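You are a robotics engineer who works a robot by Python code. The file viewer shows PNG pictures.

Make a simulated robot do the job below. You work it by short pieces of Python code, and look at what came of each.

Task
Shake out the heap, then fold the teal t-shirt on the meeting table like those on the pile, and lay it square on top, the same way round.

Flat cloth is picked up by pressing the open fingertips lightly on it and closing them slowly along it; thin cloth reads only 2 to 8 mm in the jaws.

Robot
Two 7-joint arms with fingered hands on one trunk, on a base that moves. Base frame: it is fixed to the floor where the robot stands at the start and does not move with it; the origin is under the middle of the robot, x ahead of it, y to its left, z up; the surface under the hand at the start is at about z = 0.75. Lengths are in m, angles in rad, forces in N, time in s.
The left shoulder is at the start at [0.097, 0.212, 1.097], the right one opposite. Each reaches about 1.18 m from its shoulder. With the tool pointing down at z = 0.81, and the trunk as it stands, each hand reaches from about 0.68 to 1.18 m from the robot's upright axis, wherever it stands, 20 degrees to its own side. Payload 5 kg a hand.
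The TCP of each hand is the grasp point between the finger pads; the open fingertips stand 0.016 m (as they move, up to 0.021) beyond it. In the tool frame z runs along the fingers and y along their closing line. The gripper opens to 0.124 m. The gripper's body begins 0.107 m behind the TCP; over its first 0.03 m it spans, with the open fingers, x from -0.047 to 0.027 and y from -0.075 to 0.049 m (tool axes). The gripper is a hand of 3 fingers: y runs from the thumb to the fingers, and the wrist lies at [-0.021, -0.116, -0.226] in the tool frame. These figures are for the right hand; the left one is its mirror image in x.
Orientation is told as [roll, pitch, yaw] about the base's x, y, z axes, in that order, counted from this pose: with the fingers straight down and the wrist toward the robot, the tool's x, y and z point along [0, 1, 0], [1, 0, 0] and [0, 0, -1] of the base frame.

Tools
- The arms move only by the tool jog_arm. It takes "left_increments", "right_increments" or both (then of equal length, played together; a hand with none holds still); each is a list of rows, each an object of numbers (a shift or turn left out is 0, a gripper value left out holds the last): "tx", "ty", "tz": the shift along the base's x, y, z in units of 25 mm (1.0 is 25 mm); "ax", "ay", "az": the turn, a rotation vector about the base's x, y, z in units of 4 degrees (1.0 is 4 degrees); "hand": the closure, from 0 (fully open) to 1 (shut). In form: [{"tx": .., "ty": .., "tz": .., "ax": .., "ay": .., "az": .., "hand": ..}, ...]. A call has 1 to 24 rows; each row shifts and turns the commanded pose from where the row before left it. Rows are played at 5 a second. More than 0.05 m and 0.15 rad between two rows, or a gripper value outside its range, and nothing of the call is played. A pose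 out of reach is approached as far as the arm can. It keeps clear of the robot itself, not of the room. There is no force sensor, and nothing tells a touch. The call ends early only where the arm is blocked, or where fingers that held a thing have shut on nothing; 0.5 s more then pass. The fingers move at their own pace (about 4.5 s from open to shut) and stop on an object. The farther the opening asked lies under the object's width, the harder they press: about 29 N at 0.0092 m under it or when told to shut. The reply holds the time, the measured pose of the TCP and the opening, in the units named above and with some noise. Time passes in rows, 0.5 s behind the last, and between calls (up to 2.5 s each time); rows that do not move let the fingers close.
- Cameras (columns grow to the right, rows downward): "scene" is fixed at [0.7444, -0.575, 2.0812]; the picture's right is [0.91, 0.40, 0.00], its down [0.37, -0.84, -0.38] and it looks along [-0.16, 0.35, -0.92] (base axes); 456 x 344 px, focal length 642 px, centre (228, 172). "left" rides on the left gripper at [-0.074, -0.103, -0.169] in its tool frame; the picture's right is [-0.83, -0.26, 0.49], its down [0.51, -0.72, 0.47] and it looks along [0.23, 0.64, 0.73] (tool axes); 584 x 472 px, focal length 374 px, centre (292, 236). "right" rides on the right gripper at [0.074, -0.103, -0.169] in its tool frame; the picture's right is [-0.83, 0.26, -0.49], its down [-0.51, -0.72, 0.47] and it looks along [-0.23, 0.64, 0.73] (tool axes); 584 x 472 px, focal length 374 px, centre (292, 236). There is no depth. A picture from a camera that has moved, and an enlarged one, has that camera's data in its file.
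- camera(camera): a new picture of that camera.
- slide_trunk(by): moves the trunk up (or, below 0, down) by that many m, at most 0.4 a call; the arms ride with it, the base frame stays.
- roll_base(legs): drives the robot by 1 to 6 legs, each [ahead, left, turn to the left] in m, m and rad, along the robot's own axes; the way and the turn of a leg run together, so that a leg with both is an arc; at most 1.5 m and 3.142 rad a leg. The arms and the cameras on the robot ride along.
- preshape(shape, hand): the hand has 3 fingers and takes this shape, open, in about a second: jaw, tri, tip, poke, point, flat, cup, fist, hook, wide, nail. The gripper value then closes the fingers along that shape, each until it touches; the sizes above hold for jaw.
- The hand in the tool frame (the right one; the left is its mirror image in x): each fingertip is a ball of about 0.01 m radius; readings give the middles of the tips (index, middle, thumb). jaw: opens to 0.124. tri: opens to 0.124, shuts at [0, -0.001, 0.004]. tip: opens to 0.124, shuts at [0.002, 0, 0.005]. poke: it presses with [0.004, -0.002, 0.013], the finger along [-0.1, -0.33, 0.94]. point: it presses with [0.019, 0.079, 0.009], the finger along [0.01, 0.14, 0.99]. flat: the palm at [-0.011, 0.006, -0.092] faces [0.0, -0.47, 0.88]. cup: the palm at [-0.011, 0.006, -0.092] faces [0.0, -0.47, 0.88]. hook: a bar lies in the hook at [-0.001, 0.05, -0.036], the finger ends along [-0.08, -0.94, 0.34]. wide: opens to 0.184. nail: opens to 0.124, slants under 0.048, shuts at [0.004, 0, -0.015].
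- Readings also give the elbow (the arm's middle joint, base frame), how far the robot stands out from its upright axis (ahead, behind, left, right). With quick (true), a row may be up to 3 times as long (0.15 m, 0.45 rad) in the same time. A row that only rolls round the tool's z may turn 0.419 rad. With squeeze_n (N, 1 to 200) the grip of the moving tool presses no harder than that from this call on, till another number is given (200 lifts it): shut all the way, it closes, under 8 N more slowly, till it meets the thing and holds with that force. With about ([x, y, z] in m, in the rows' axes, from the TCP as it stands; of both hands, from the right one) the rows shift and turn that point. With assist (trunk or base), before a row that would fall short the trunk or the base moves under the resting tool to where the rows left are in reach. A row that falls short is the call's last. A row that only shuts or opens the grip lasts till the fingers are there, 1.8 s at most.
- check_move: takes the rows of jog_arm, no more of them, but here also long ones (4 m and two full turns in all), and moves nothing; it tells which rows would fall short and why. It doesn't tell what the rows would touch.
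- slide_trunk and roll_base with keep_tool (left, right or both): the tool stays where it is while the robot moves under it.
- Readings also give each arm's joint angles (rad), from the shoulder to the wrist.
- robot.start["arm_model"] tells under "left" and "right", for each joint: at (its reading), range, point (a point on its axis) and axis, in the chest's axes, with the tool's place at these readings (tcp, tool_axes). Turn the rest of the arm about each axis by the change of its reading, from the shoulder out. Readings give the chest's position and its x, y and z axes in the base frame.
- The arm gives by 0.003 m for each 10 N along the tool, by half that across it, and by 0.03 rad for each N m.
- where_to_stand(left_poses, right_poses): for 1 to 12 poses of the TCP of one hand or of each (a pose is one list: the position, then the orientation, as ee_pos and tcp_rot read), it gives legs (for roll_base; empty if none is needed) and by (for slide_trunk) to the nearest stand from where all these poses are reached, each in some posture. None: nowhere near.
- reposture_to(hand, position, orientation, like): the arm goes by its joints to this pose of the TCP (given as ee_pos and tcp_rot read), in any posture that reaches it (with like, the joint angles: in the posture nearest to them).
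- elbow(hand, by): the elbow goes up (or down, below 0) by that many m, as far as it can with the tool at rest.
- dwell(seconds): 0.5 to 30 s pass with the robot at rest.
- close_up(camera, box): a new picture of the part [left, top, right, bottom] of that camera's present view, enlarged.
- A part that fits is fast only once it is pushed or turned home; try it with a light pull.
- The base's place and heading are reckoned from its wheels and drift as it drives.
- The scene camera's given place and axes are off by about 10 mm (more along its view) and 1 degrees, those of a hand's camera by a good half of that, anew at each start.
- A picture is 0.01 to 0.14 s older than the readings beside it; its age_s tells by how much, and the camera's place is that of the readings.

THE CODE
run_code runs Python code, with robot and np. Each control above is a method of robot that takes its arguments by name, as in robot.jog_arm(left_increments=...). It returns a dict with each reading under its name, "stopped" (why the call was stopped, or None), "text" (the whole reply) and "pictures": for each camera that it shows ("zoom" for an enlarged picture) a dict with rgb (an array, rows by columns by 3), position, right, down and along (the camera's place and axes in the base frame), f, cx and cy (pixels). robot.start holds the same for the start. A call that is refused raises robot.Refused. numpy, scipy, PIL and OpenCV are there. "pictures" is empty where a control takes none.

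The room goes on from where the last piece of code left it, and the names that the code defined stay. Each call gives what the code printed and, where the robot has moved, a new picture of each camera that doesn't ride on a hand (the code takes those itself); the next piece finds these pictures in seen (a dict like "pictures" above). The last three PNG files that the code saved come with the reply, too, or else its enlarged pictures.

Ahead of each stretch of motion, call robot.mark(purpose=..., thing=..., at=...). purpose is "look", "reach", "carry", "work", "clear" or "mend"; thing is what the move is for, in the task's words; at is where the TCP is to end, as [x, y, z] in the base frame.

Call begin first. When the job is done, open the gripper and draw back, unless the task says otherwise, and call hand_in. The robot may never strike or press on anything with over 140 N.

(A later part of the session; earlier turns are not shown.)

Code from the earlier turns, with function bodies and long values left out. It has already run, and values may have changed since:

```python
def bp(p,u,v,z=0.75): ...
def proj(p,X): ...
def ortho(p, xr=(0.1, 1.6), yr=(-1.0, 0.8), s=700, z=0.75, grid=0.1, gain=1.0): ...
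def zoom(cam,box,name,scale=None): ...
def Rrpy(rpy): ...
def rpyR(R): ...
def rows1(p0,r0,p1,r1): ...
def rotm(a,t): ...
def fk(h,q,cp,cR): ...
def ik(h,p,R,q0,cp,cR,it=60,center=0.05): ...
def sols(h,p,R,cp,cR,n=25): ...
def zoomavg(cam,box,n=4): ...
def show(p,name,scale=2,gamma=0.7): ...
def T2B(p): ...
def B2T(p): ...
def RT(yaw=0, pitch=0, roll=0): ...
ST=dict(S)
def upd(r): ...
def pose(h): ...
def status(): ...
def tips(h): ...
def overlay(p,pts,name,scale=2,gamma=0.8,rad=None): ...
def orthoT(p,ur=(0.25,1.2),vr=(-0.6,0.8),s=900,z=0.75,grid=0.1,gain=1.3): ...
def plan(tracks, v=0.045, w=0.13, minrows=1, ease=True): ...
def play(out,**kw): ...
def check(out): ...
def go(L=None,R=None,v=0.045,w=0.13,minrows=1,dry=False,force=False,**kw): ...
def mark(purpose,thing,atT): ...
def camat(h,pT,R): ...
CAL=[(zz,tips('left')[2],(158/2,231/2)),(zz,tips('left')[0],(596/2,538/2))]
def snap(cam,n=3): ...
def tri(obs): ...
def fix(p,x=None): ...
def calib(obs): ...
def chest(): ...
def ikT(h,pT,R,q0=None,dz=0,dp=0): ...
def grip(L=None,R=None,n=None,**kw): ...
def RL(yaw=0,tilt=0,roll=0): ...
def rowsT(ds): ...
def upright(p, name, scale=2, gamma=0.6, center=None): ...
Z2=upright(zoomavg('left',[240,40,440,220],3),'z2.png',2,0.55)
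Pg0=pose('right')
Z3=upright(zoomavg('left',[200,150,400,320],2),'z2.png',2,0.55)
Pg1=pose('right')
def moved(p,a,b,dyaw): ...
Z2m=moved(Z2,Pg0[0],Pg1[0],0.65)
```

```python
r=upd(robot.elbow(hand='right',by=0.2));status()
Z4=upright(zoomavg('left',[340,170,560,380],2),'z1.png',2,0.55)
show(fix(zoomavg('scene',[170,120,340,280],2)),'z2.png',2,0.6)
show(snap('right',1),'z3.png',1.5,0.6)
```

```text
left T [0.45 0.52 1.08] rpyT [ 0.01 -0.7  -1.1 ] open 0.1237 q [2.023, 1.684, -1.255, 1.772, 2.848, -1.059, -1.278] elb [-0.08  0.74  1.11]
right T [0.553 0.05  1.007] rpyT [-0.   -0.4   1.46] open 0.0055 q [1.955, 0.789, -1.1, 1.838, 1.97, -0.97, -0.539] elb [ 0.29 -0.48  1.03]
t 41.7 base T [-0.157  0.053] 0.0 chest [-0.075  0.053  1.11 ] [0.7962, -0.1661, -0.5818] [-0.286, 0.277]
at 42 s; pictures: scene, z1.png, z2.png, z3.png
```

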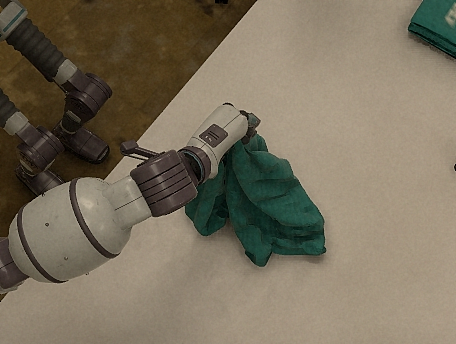

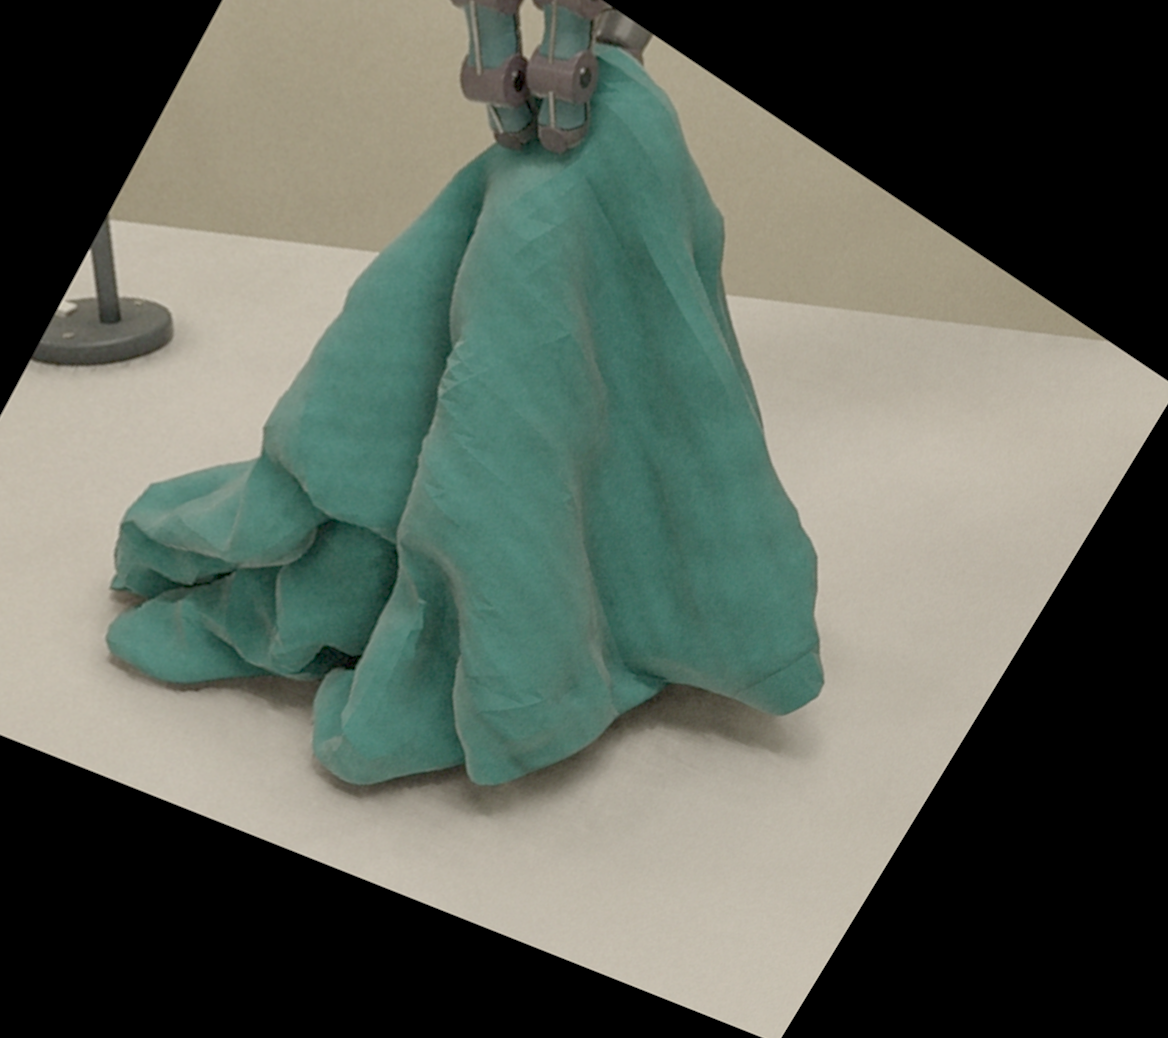

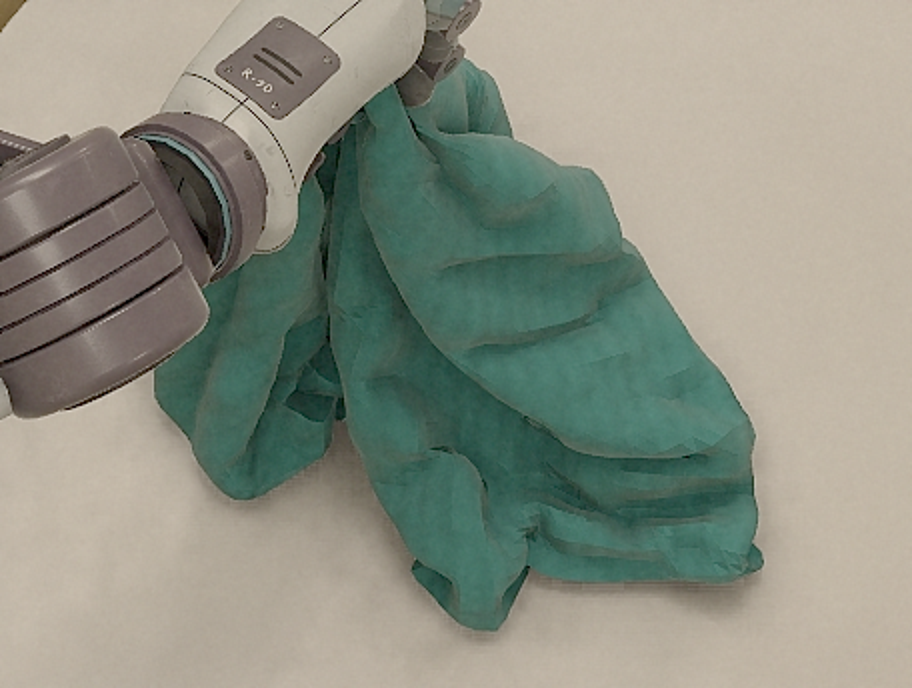

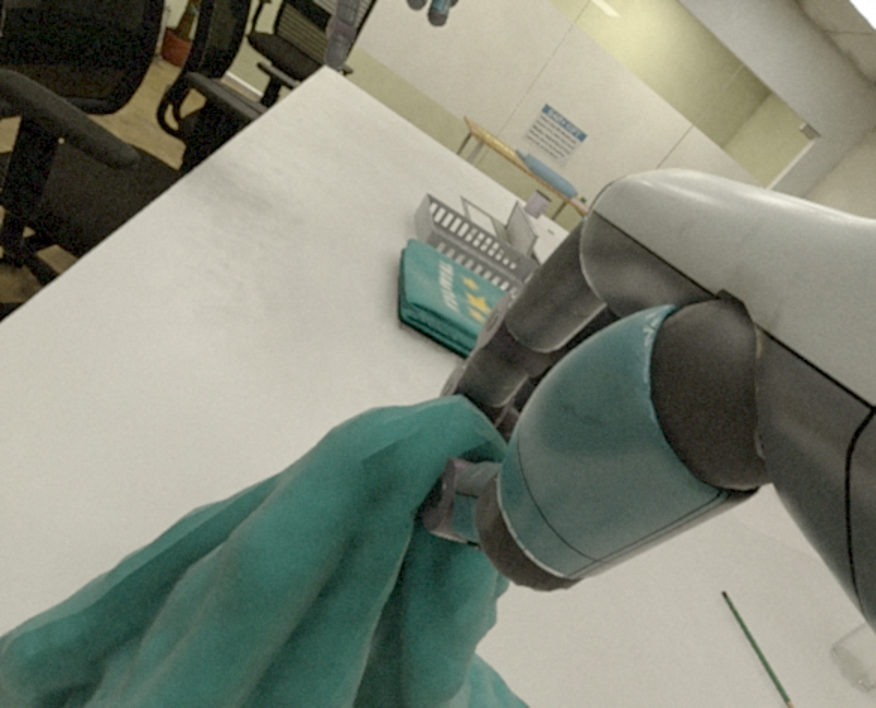

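```python
PRchair=snap('right',1)
mark('carry','teal t-shirt',[0.70,0.05,0.83])
go(R=[([0.56,0.05,0.972],RL(1.45,0.35)),([0.62,0.05,0.925],RL(1.45,0.3)),([0.675,0.05,0.865],RL(1.4,0.25)),([0.70,0.05,0.825],RL(1.4,0.2))],v=0.03)
status()
Z4=upright(zoomavg('left',[300,220,560,440],1),'z1.png',2,0.55)
```

```text
left T [0.45  0.52  1.081] rpyT [ 0.01 -0.7  -1.1 ] open 0.1237 q [2.025, 1.684, -1.253, 1.772, 2.848, -1.059, -1.276] elb [-0.08  0.74  1.11]
right T [0.7   0.05  0.826] rpyT [ 0.  -0.2  1.4] open 0.0055 q [1.895, 0.562, -1.244, 1.372, 1.852, -1.018, -0.778] elb [ 0.35 -0.39  0.98]
t 44.6 base T [-0.157  0.053] 0.0 chest [-0.075  0.053  1.109] [0.7961, -0.166, -0.5819] [-0.286, 0.277]
at 45 s; pictures: scene, z1.png
```

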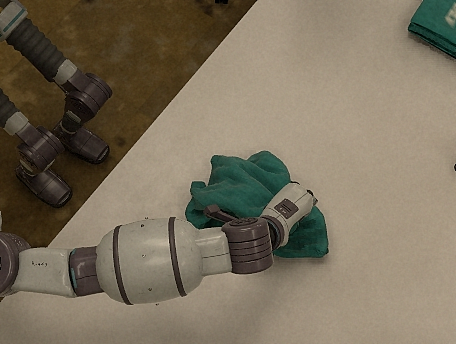

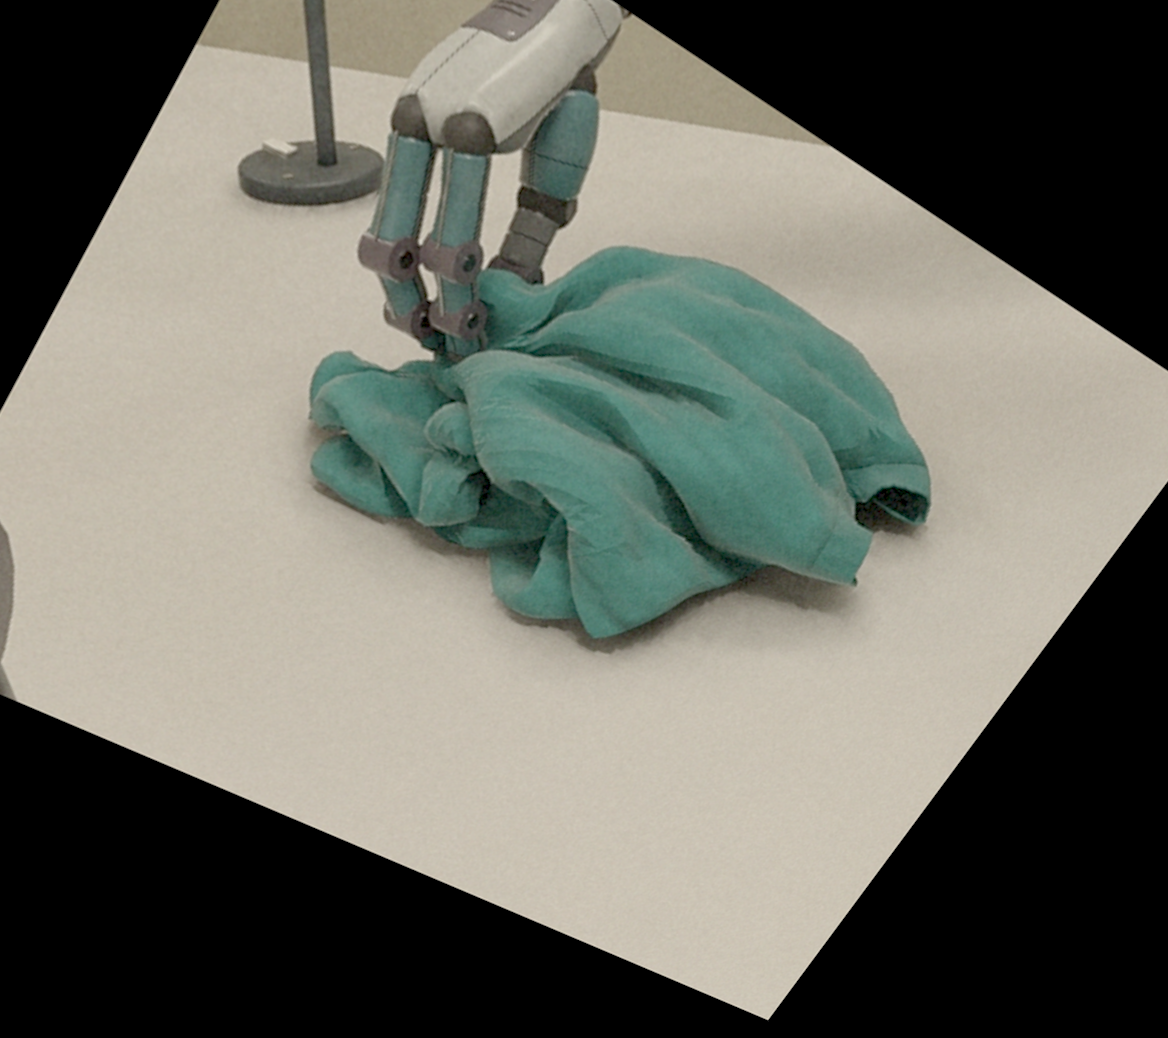

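```python
mark('clear','teal t-shirt',[0.70,0.05,0.825])
grip(R=0.6,n=1)
mark('reach','shoulders of the teal t-shirt',[0.43,-0.2,0.96])
go(R=[([0.69,0.03,0.92],RL(1.35,0.2),0.45),([0.43,-0.2,0.96],RL(0.5,0.0),0.35)],L=[([0.45,0.47,1.05],RL(-1.0,0.5),0.1),([0.43,0.32,0.96],RL(-0.5,0.0),0.35)])
status()
```

```text
left T [0.43  0.321 0.96 ] rpyT [-0.   0.  -0.5] open 0.0803 q [2.004, 1.382, -1.134, 2.337, 1.433, -1.199, 0.489] elb [0.06 0.73 1.09]
right T [ 0.429 -0.2    0.961] rpyT [0.  0.  0.5] open 0.0813 q [2.129, 1.361, -1.269, 2.347, 1.421, -1.185, 0.531] elb [ 0.07 -0.62  1.1 ]
t 50.9 base T [-0.157  0.054] 0.0 chest [-0.075  0.054  1.11 ] [0.7962, -0.1661, -0.5818] [-0.286, 0.277]
at 51 s; pictures: scene
```

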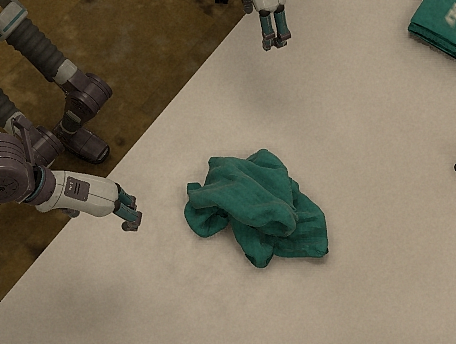

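```python
PS=fix(zoomavg('scene',[170,130,340,280],3));orthoT(PS,(0.35,0.9),(-0.25,0.3),1800,z=0.765,grid=0.05,gain=1.6).save('z1.png')
PL=snap('left');PR=snap('right');show(PL,'z2.png',2,0.6);show(PR,'z3.png',2,0.6)
```

```text
at 51 s; pictures: z1.png, z2.png, z3.png
```

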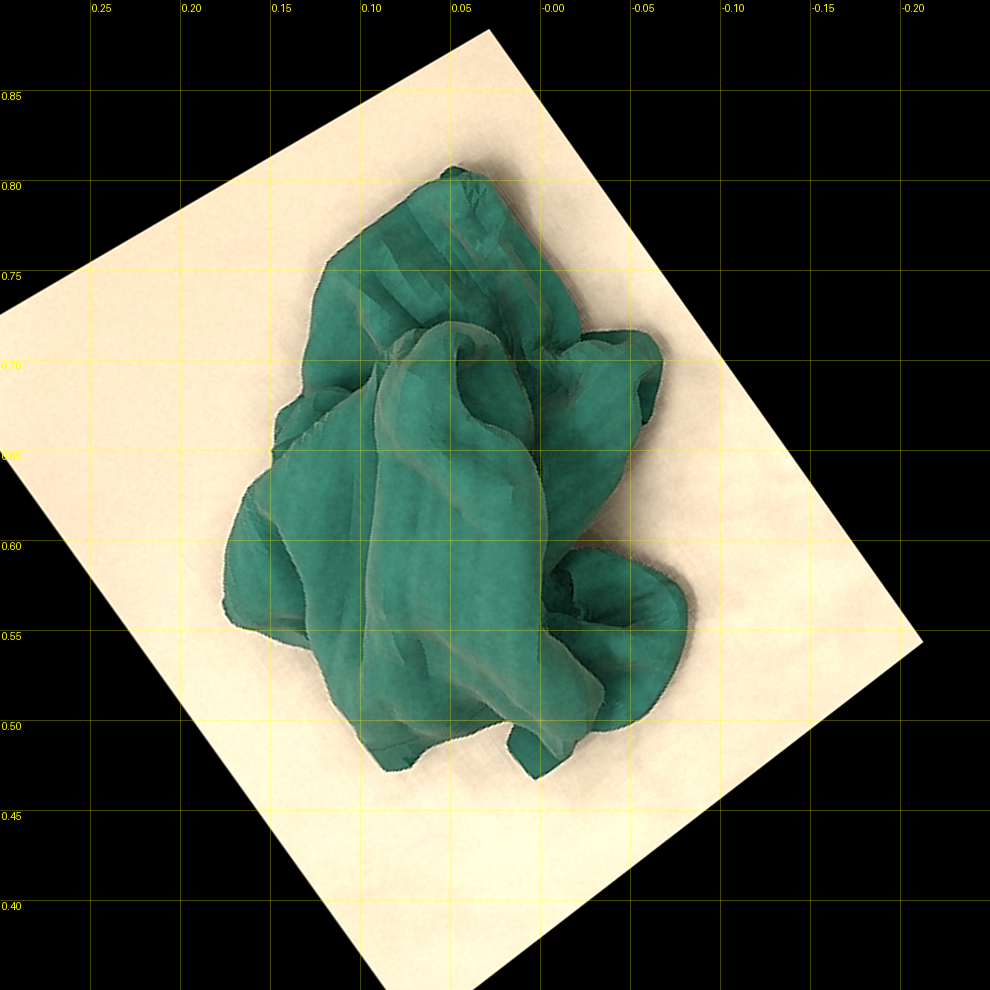

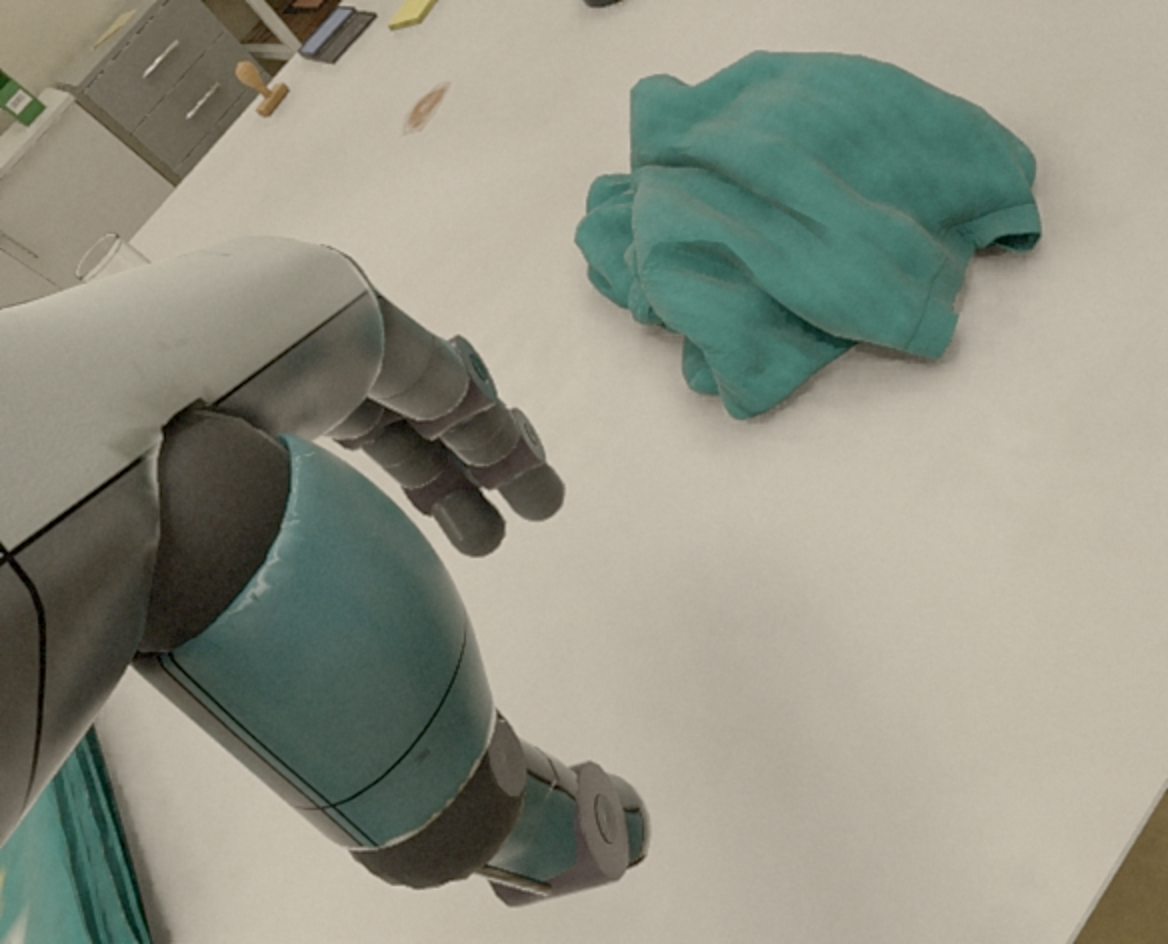

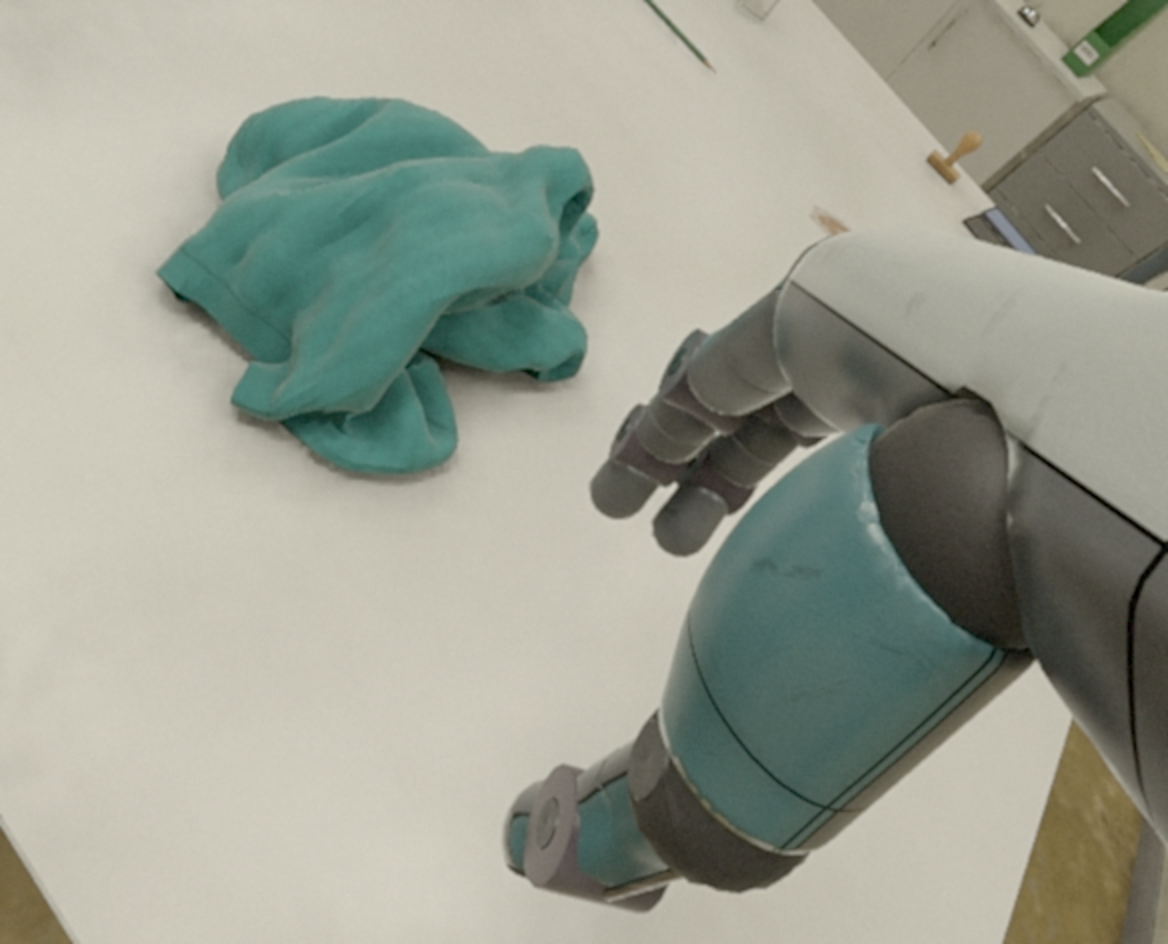

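```python
ZL=upright(zoomavg('left',[310,90,500,240],3),'z1.png',2,0.55)
ZR=upright(zoomavg('right',[95,130,255,260],3),'z2.png',2,0.55)
ZS=fix(zoomavg('scene',[175,170,265,245],3));show(ZS,'z3.png',2.5,0.55)
```

```text
at 51 s; pictures: z1.png, z2.png, z3.png
```

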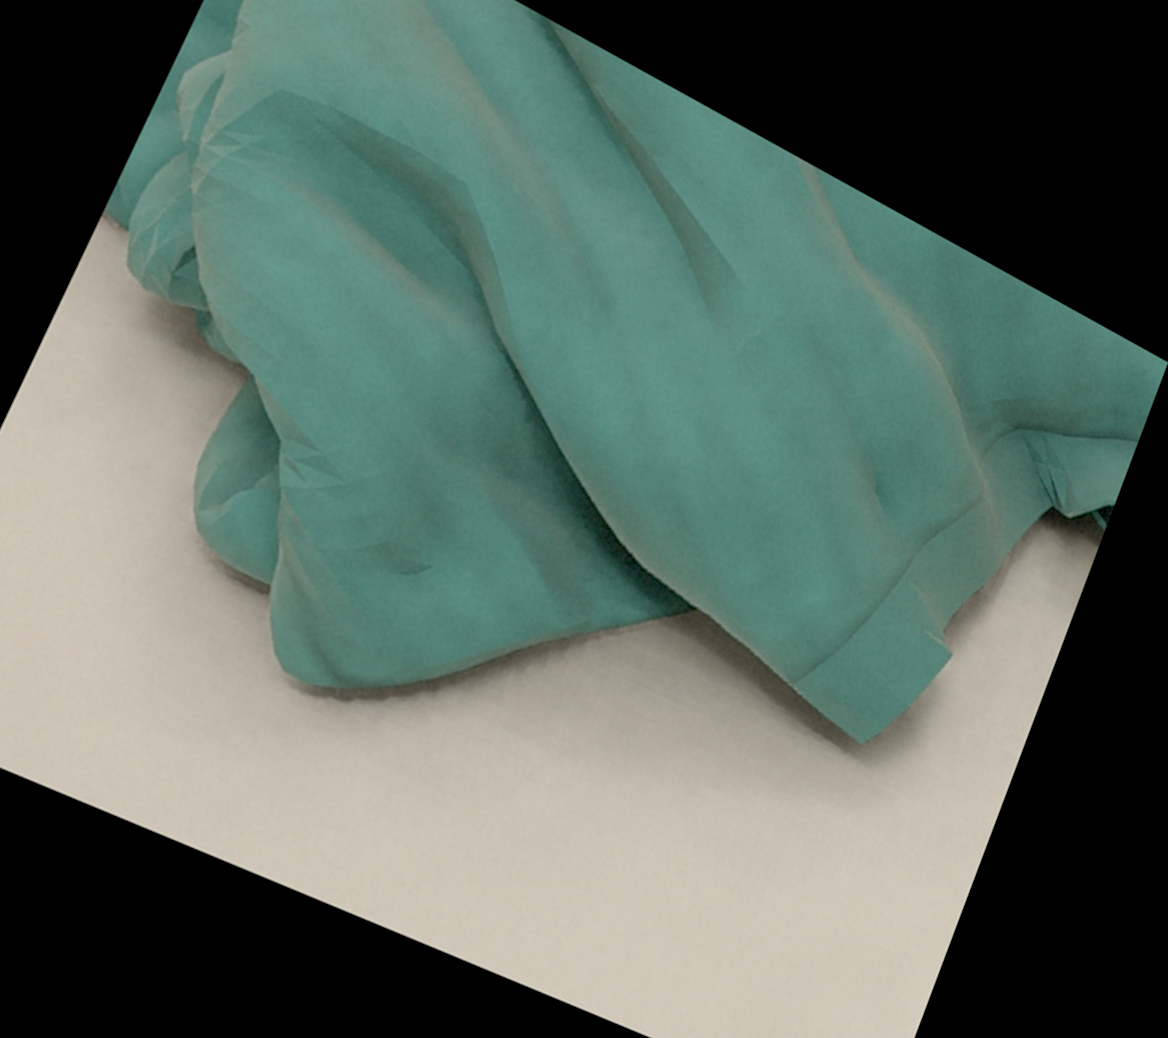

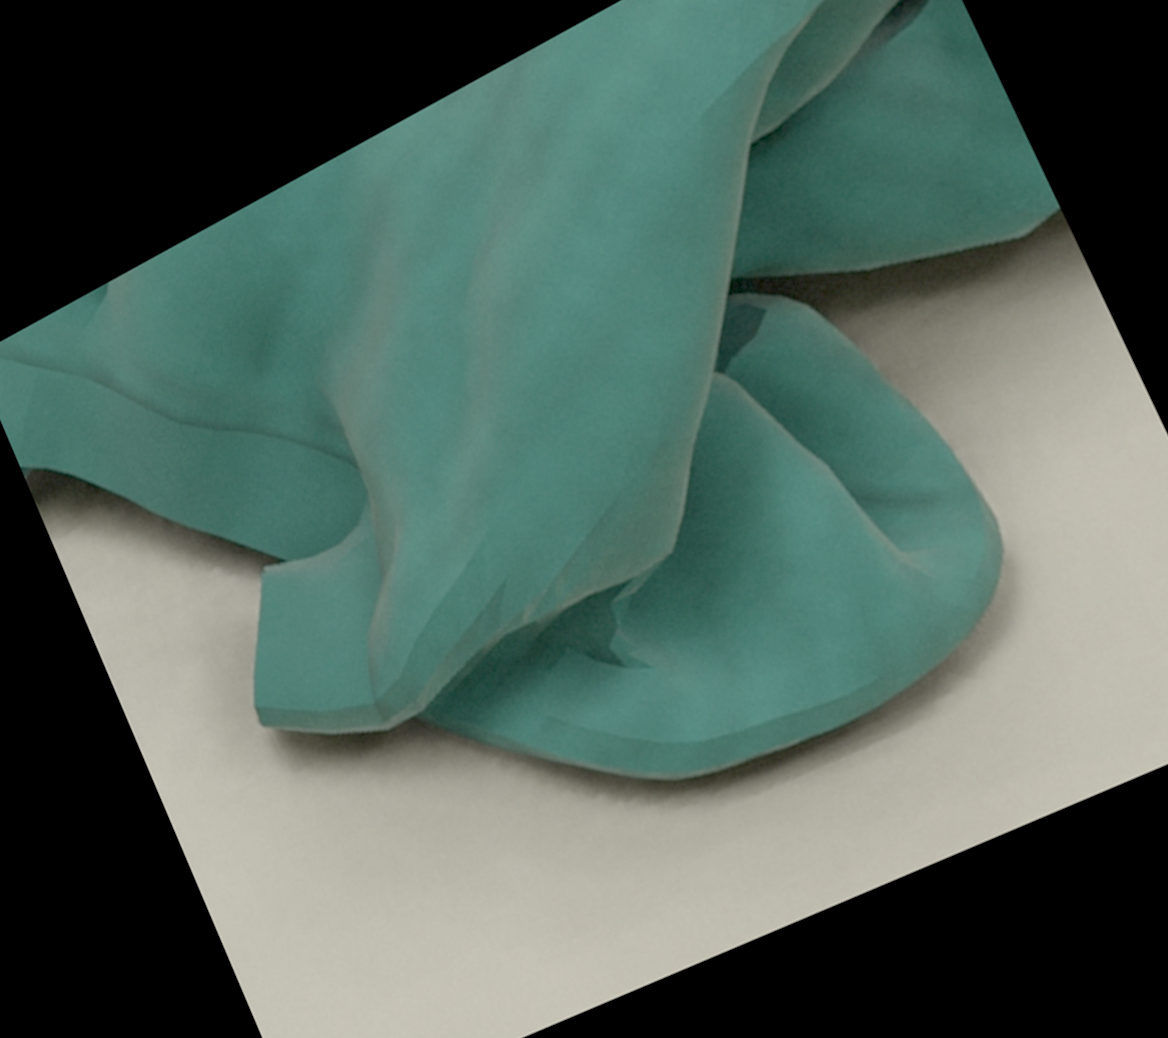

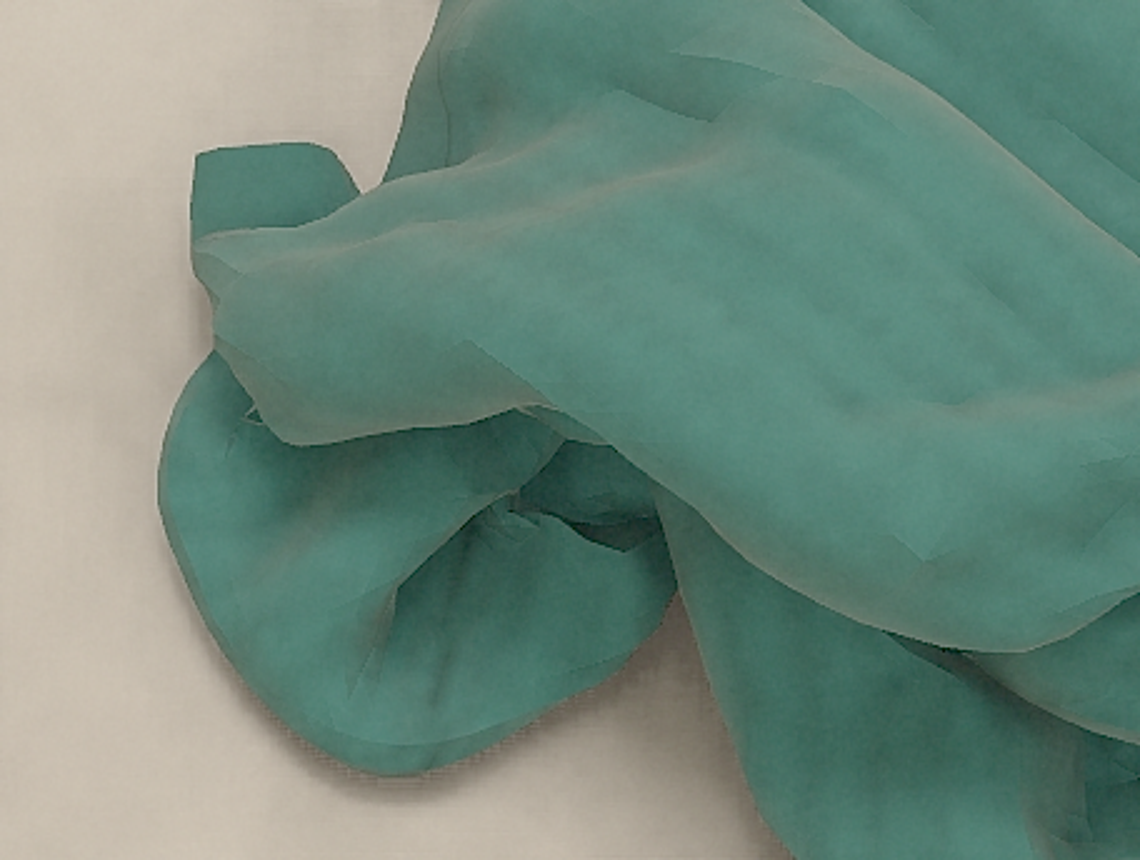

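```python
print(ST['left_fingertips'],ST['right_fingertips'])
ZS25=lambda u,v:(u/2.5,v/2.5)
print('R tip',tri([(ZR,(262,722)),(ZS,ZS25(195,160))]),tri([(ZR,(265,568)),(ZS,ZS25(195,160))]))
print('R seam',tri([(ZR,(940,503)),(ZS,ZS25(436,690))]),tri([(ZR,(672,550)),(ZS,ZS25(295,443))]))
for nm,Z,pts in [('L',ZL,[(300,685),(335,685),(430,678),(560,635),(690,608),(275,600),(215,550),(862,742)]),('R',ZR,[(430,718),(670,778),(800,745),(930,670),(1000,560),(990,505)])]:
    for uv in pts: print(nm,uv,B2T(bp(Z,*uv,0.755)).round(3),B2T(bp(Z,*uv,0.765)).round(3))
ZS2=fix(zoomavg('scene',[195,135,285,203],3));show(ZS2,'z1.png',2.5,0.55)
orthoT(ZS2,(0.44,0.7),(0.04,0.26),3500,z=0.765,grid=0.02,gain=1.8).save('z2.png')
orthoT(ZS,(0.44,0.7),(-0.14,0.08),3500,z=0.762,grid=0.02,gain=1.8).save('z3.png')
```

```text
[[-0.0077, 0.0494, 0.005], [0.0152, 0.0499, 0.0049], [0.0003, -0.051, 0.004]] [[0.0093, 0.0496, 0.005], [-0.0164, 0.0498, 0.0049], [-0.0001, -0.0508, 0.0044]]
R tip (array([ 0.468, -0.   ,  0.766]), [0.0015, 0.0015]) (array([ 0.475, -0.005,  0.798]), [0.0041, 0.0041])
R seam (array([ 0.57 , -0.063,  0.767]), [0.0028, 0.0028]) (array([ 0.523, -0.042,  0.785]), [0.0009, 0.0009])
L (300, 685) [0.566 0.174 0.755] [0.559 0.178 0.765]
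L (335, 685) [0.562 0.168 0.755] [0.555 0.172 0.765]
L (430, 678) [0.551 0.152 0.755] [0.545 0.156 0.765]
L (560, 635) [0.544 0.124 0.755] [0.537 0.129 0.765]
L (690, 608) [0.533 0.098 0.755] [0.527 0.104 0.765]
L (275, 600) [0.589 0.166 0.755] [0.581 0.169 0.765]
L (215, 550) [0.608 0.168 0.755] [0.6   0.172 0.765]
L (862, 742) [0.485 0.094 0.755] [0.48  0.099 0.765]
R (430, 718) [ 0.49  -0.019  0.755] [ 0.485 -0.023  0.765]
R (670, 778) [ 0.504 -0.057  0.755] [ 0.498 -0.06   0.765]
R (800, 745) [ 0.521 -0.07   0.755] [ 0.516 -0.074  0.765]
R (930, 670) [ 0.547 -0.08   0.755] [ 0.54  -0.083  0.765]
R (1000, 560) [ 0.573 -0.077  0.755] [ 0.566 -0.08   0.765]
R (990, 505) [ 0.582 -0.07   0.755] [ 0.575 -0.073  0.765]
at 51 s; pictures: z1.png, z2.png, z3.png
```

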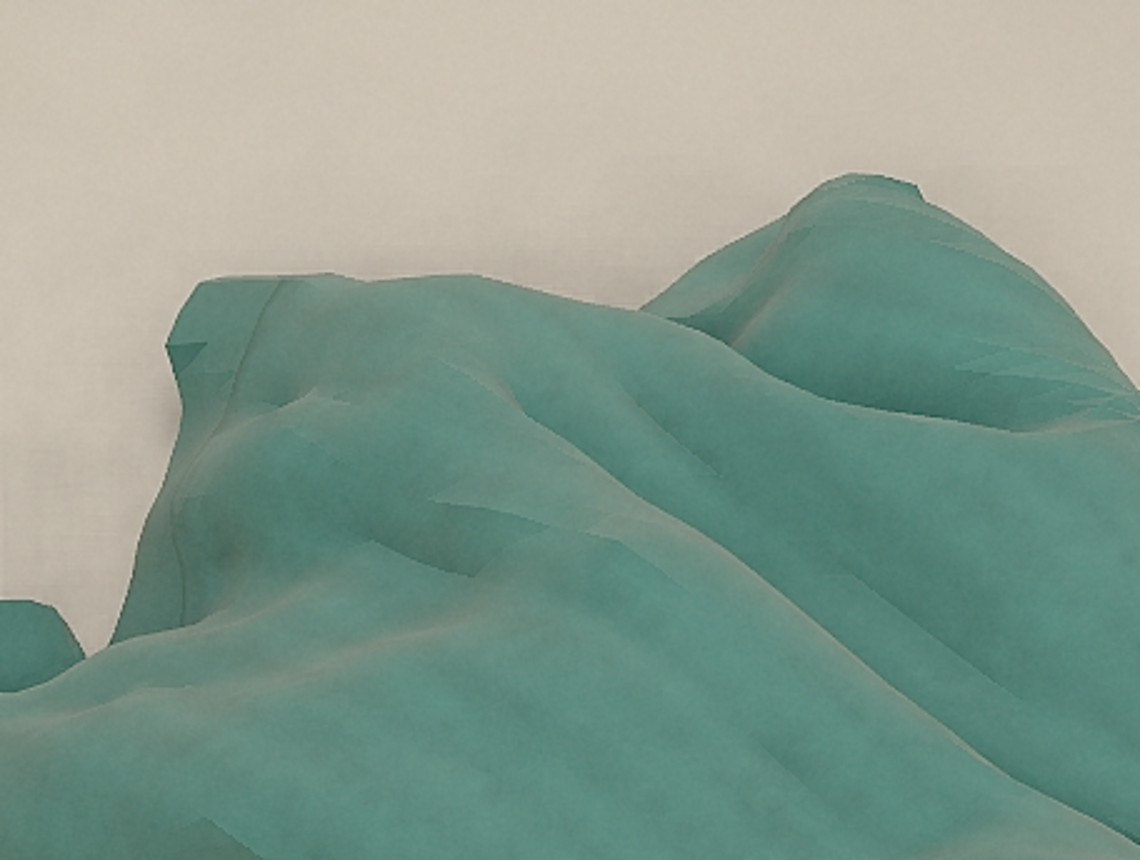

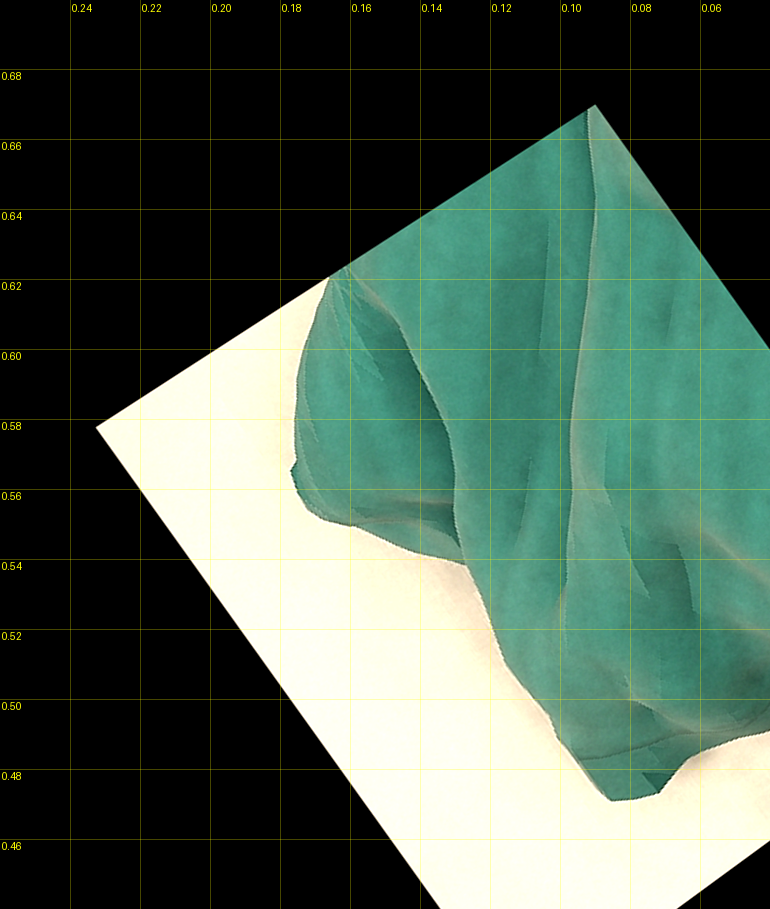

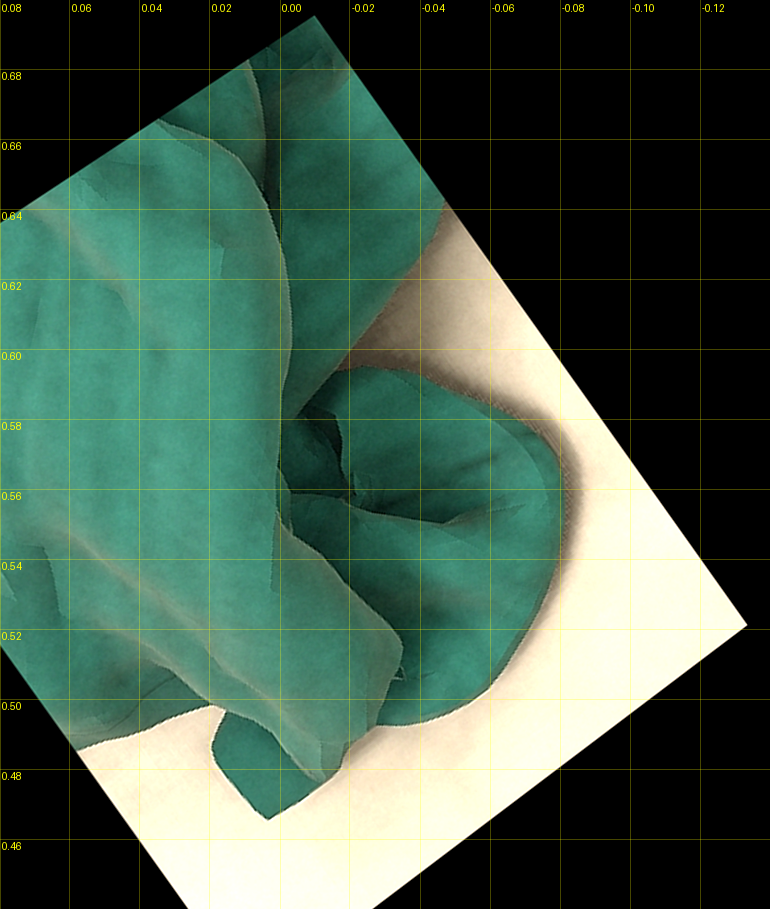

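```python
mark('reach','shoulders of the teal t-shirt',[0.553,-0.07,0.767])
go(L=[([0.545,0.175,0.85],RL(-0.33),0.55),([0.557,0.153,0.79],RL(-0.3),0.58),([0.557,0.153,0.767],RL(-0.3),0.58)],
   R=[([0.54,-0.09,0.85],RL(1.2),0.55),([0.553,-0.07,0.79],RL(1.3),0.58),([0.553,-0.07,0.767],RL(1.3),0.58)],v=0.03)
status()
show(zoomavg('left',[220,220,440,440],1),'z1.png',1.5,0.6);show(zoomavg('right',[144,220,364,440],1),'z2.png',1.5,0.6)
```

```text
left T [0.557 0.152 0.77 ] rpyT [-0.   -0.01 -0.3 ] open 0.0522 q [1.831, 0.866, -1.374, 2.093, 0.796, -1.22, 0.988] elb [0.26 0.61 0.98]
right T [ 0.553 -0.07   0.769] rpyT [ 0.   -0.01  1.3 ] open 0.052 q [1.895, 0.918, -1.407, 1.85, 1.66, -0.953, -0.471] elb [ 0.25 -0.52  1.01]
t 53.9 base T [-0.158  0.054] 0.0 chest [-0.076  0.054  1.108] [0.7961, -0.166, -0.582] [-0.286, 0.277]
at 55 s; pictures: scene, z1.png, z2.png
```

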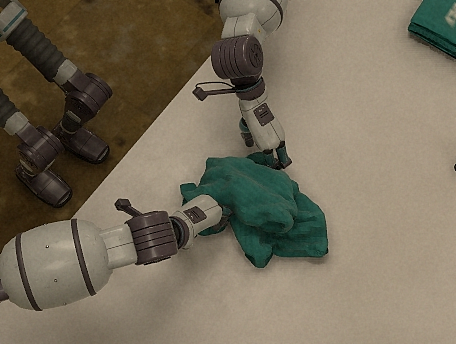

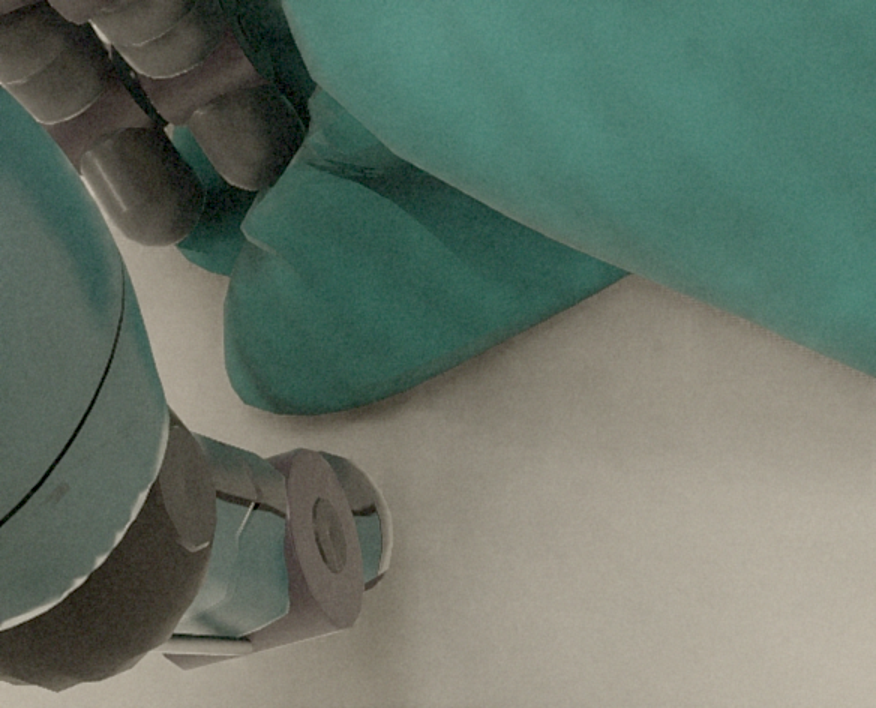

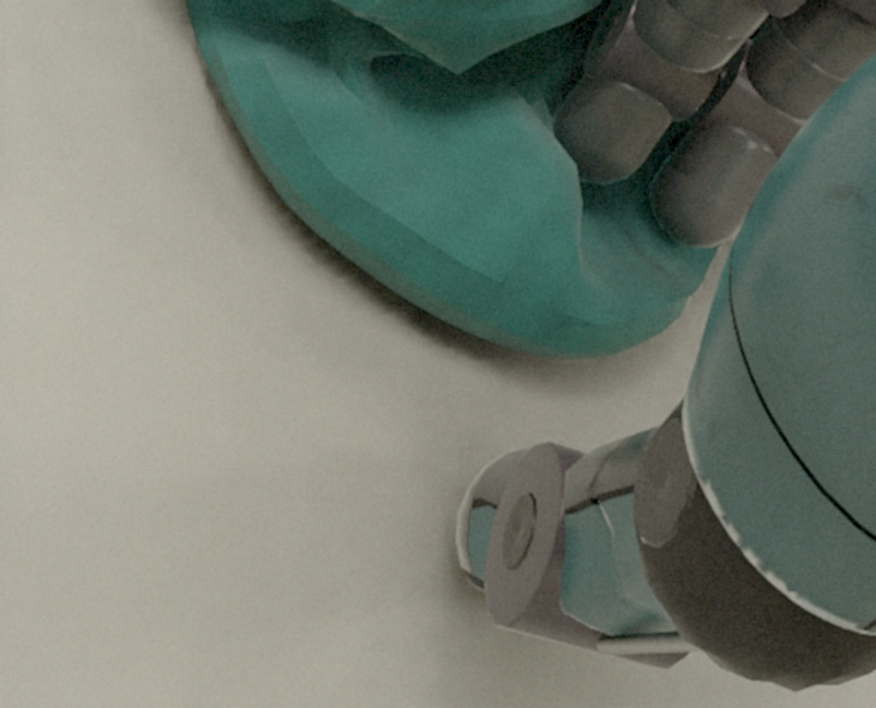

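```python
zz=fix(zoomavg('scene',[225,120,301,177],3));overlay(zz,tips('left'),'z1.png',2,0.6)
print(B2T(tips('left').T).T)
pl=zoomavg('left',[220,220,440,440],1)
for uv in [(250,405),(310,415),(440,372),(630,275),(228,300),(245,225),(310,110)]: print(uv,B2T(bp(pl,uv[0]/1.5,uv[1]/1.5,0.76)).round(3))
overlay(pl,tips('left'),'z2.png',1.5,0.6)
```

```text
[[0.588 0.134 0.766]
 [0.596 0.155 0.766]
 [0.522 0.163 0.766]]
(250, 405) [0.553 0.171 0.76 ]
(310, 415) [0.544 0.163 0.76 ]
(440, 372) [0.533 0.141 0.76 ]
(630, 275) [0.522 0.108 0.76 ]
(228, 300) [0.574 0.164 0.76 ]
(245, 225) [0.584 0.154 0.76 ]
(310, 110) [0.593 0.13  0.76 ]
at 56 s; pictures: z1.png, z2.png
```

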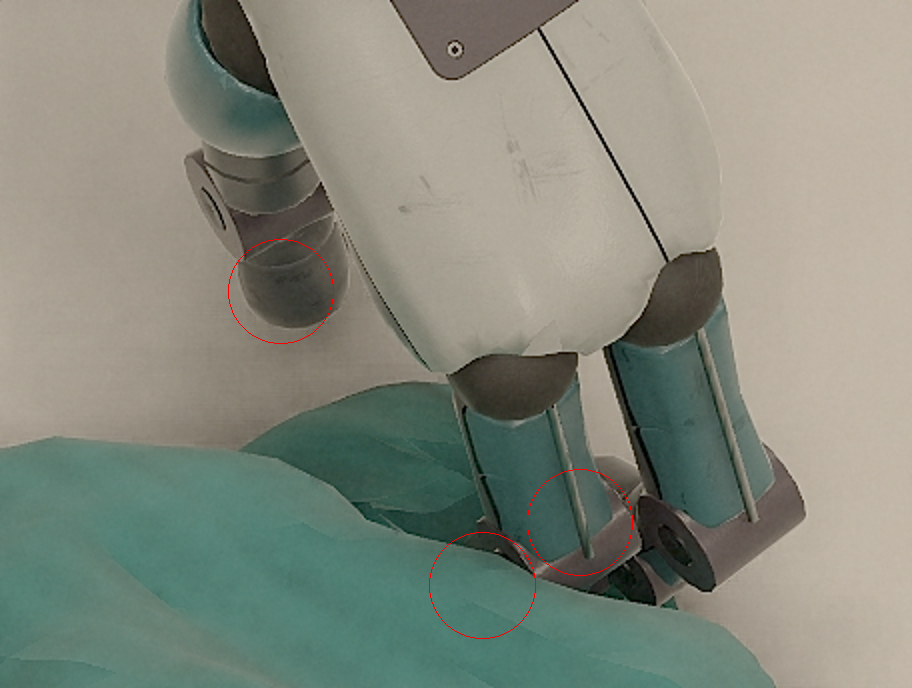

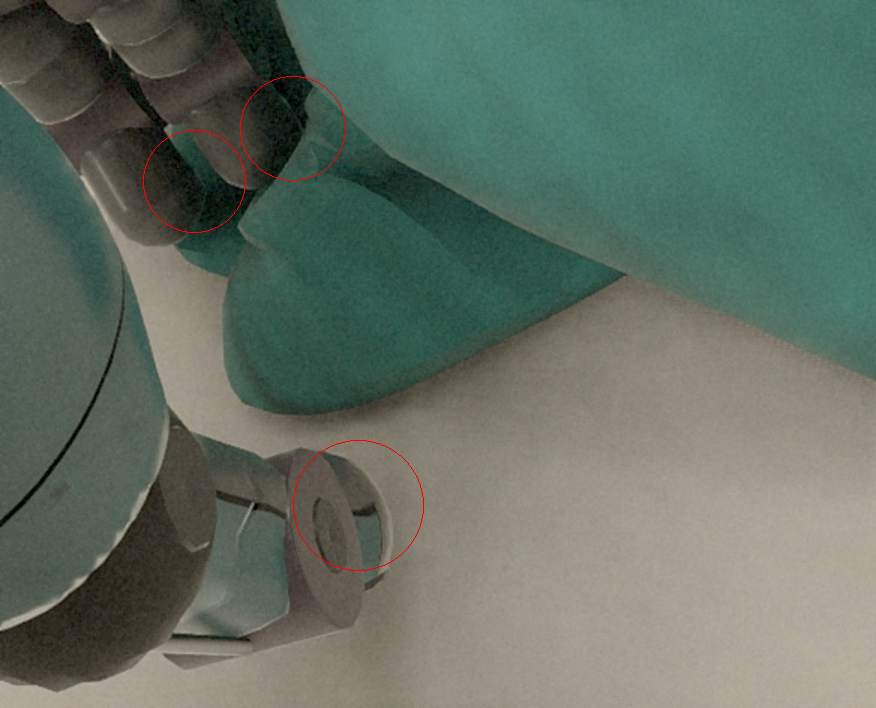

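```python
HCAL={'left':[],'right':[]}
def tool_obs(h,p,idx,uv):
    P,R=pose(h);q=dict(f=p['f'],cx=p['cx'],cy=p['cy'],position=R.T@(p['position']-P))
    for k in ['right','down','along']: q[k]=R.T@p[k]
    HCAL[h].append((q,np.array(ST[h+'_fingertips'][idx]),uv))
tool_obs('left',pl,1,(153/1.5,193/1.5));tool_obs('left',pl,0,(251/1.5,138/1.5));tool_obs('left',pl,2,(328/1.5,520/1.5))
pr=zoomavg('right',[144,220,364,440],1)
tool_obs('right',pr,1,(703/1.5,195/1.5));tool_obs('right',pr,0,(606/1.5,133/1.5));tool_obs('right',pr,2,(523/1.5,520/1.5))
CAL.append((zoomavg('scene',[225,120,301,177],1),tips('left')[2],(294/2,275/2)))
mark('reach','shoulders of the teal t-shirt',[0.551,0.141,0.767])
go(L=[([0.554,0.149,0.787],RL(-0.35)),([0.551,0.141,0.787],RL(-0.4)),([0.551,0.141,0.767],RL(-0.4))],v=0.018)
show(zoomavg('left',[220,220,440,440],1),'z1.png',1.5,0.6)
status()
```

```text
left T [0.551 0.14  0.77 ] rpyT [ 0.   -0.01 -0.4 ] open 0.0535 q [1.826, 0.86, -1.368, 2.091, 0.833, -1.178, 0.892] elb [0.26 0.6  0.98]
right T [ 0.553 -0.071  0.768] rpyT [ 0.  -0.   1.3] open 0.052 q [1.895, 0.92, -1.407, 1.85, 1.658, -0.953, -0.471] elb [ 0.25 -0.52  1.01]
t 56.9 base T [-0.157  0.053] 0.0 chest [-0.076  0.053  1.108] [0.796, -0.1661, -0.5821] [-0.286, 0.277]
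at 57 s; pictures: scene, z1.png
```

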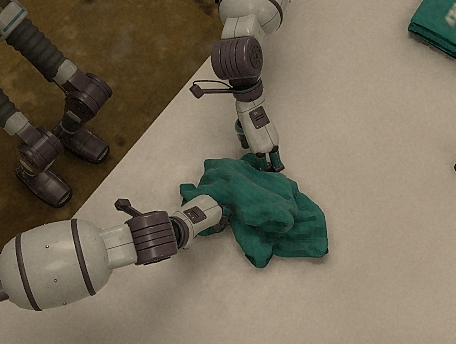

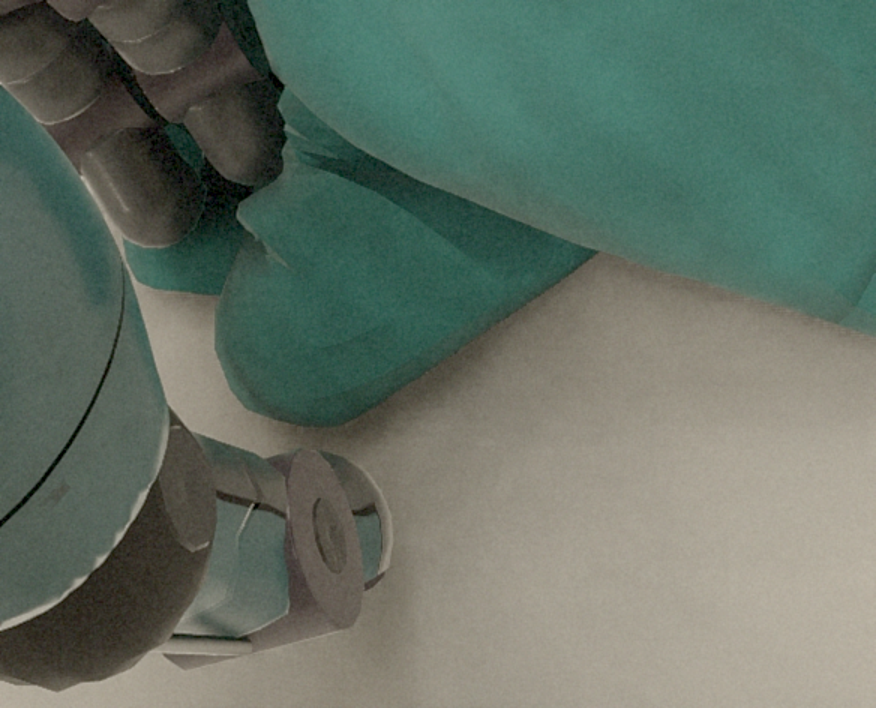

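```python
mark('reach','shoulders of the teal t-shirt',[0.553,-0.07,0.767])
grip(L=1.0,R=1.0,n=3);status()
show(zoomavg('left',[220,220,440,440],1),'z1.png',1.5,0.6);show(zoomavg('right',[144,220,364,440],1),'z2.png',1.5,0.6)
```

```text
left T [0.551 0.141 0.77 ] rpyT [ 0.   0.  -0.4] open 0.006 q [1.829, 0.859, -1.368, 2.087, 0.843, -1.187, 0.888] elb [0.26 0.6  0.98]
right T [ 0.554 -0.07   0.767] rpyT [ 0.  -0.   1.3] open 0.0088 q [1.895, 0.918, -1.407, 1.848, 1.658, -0.955, -0.473] elb [ 0.25 -0.52  1.01]
t 60.4 base T [-0.157  0.054] 0.0 chest [-0.076  0.053  1.108] [0.7959, -0.166, -0.5822] [-0.286, 0.277]
at 61 s; pictures: scene, z1.png, z2.png
```

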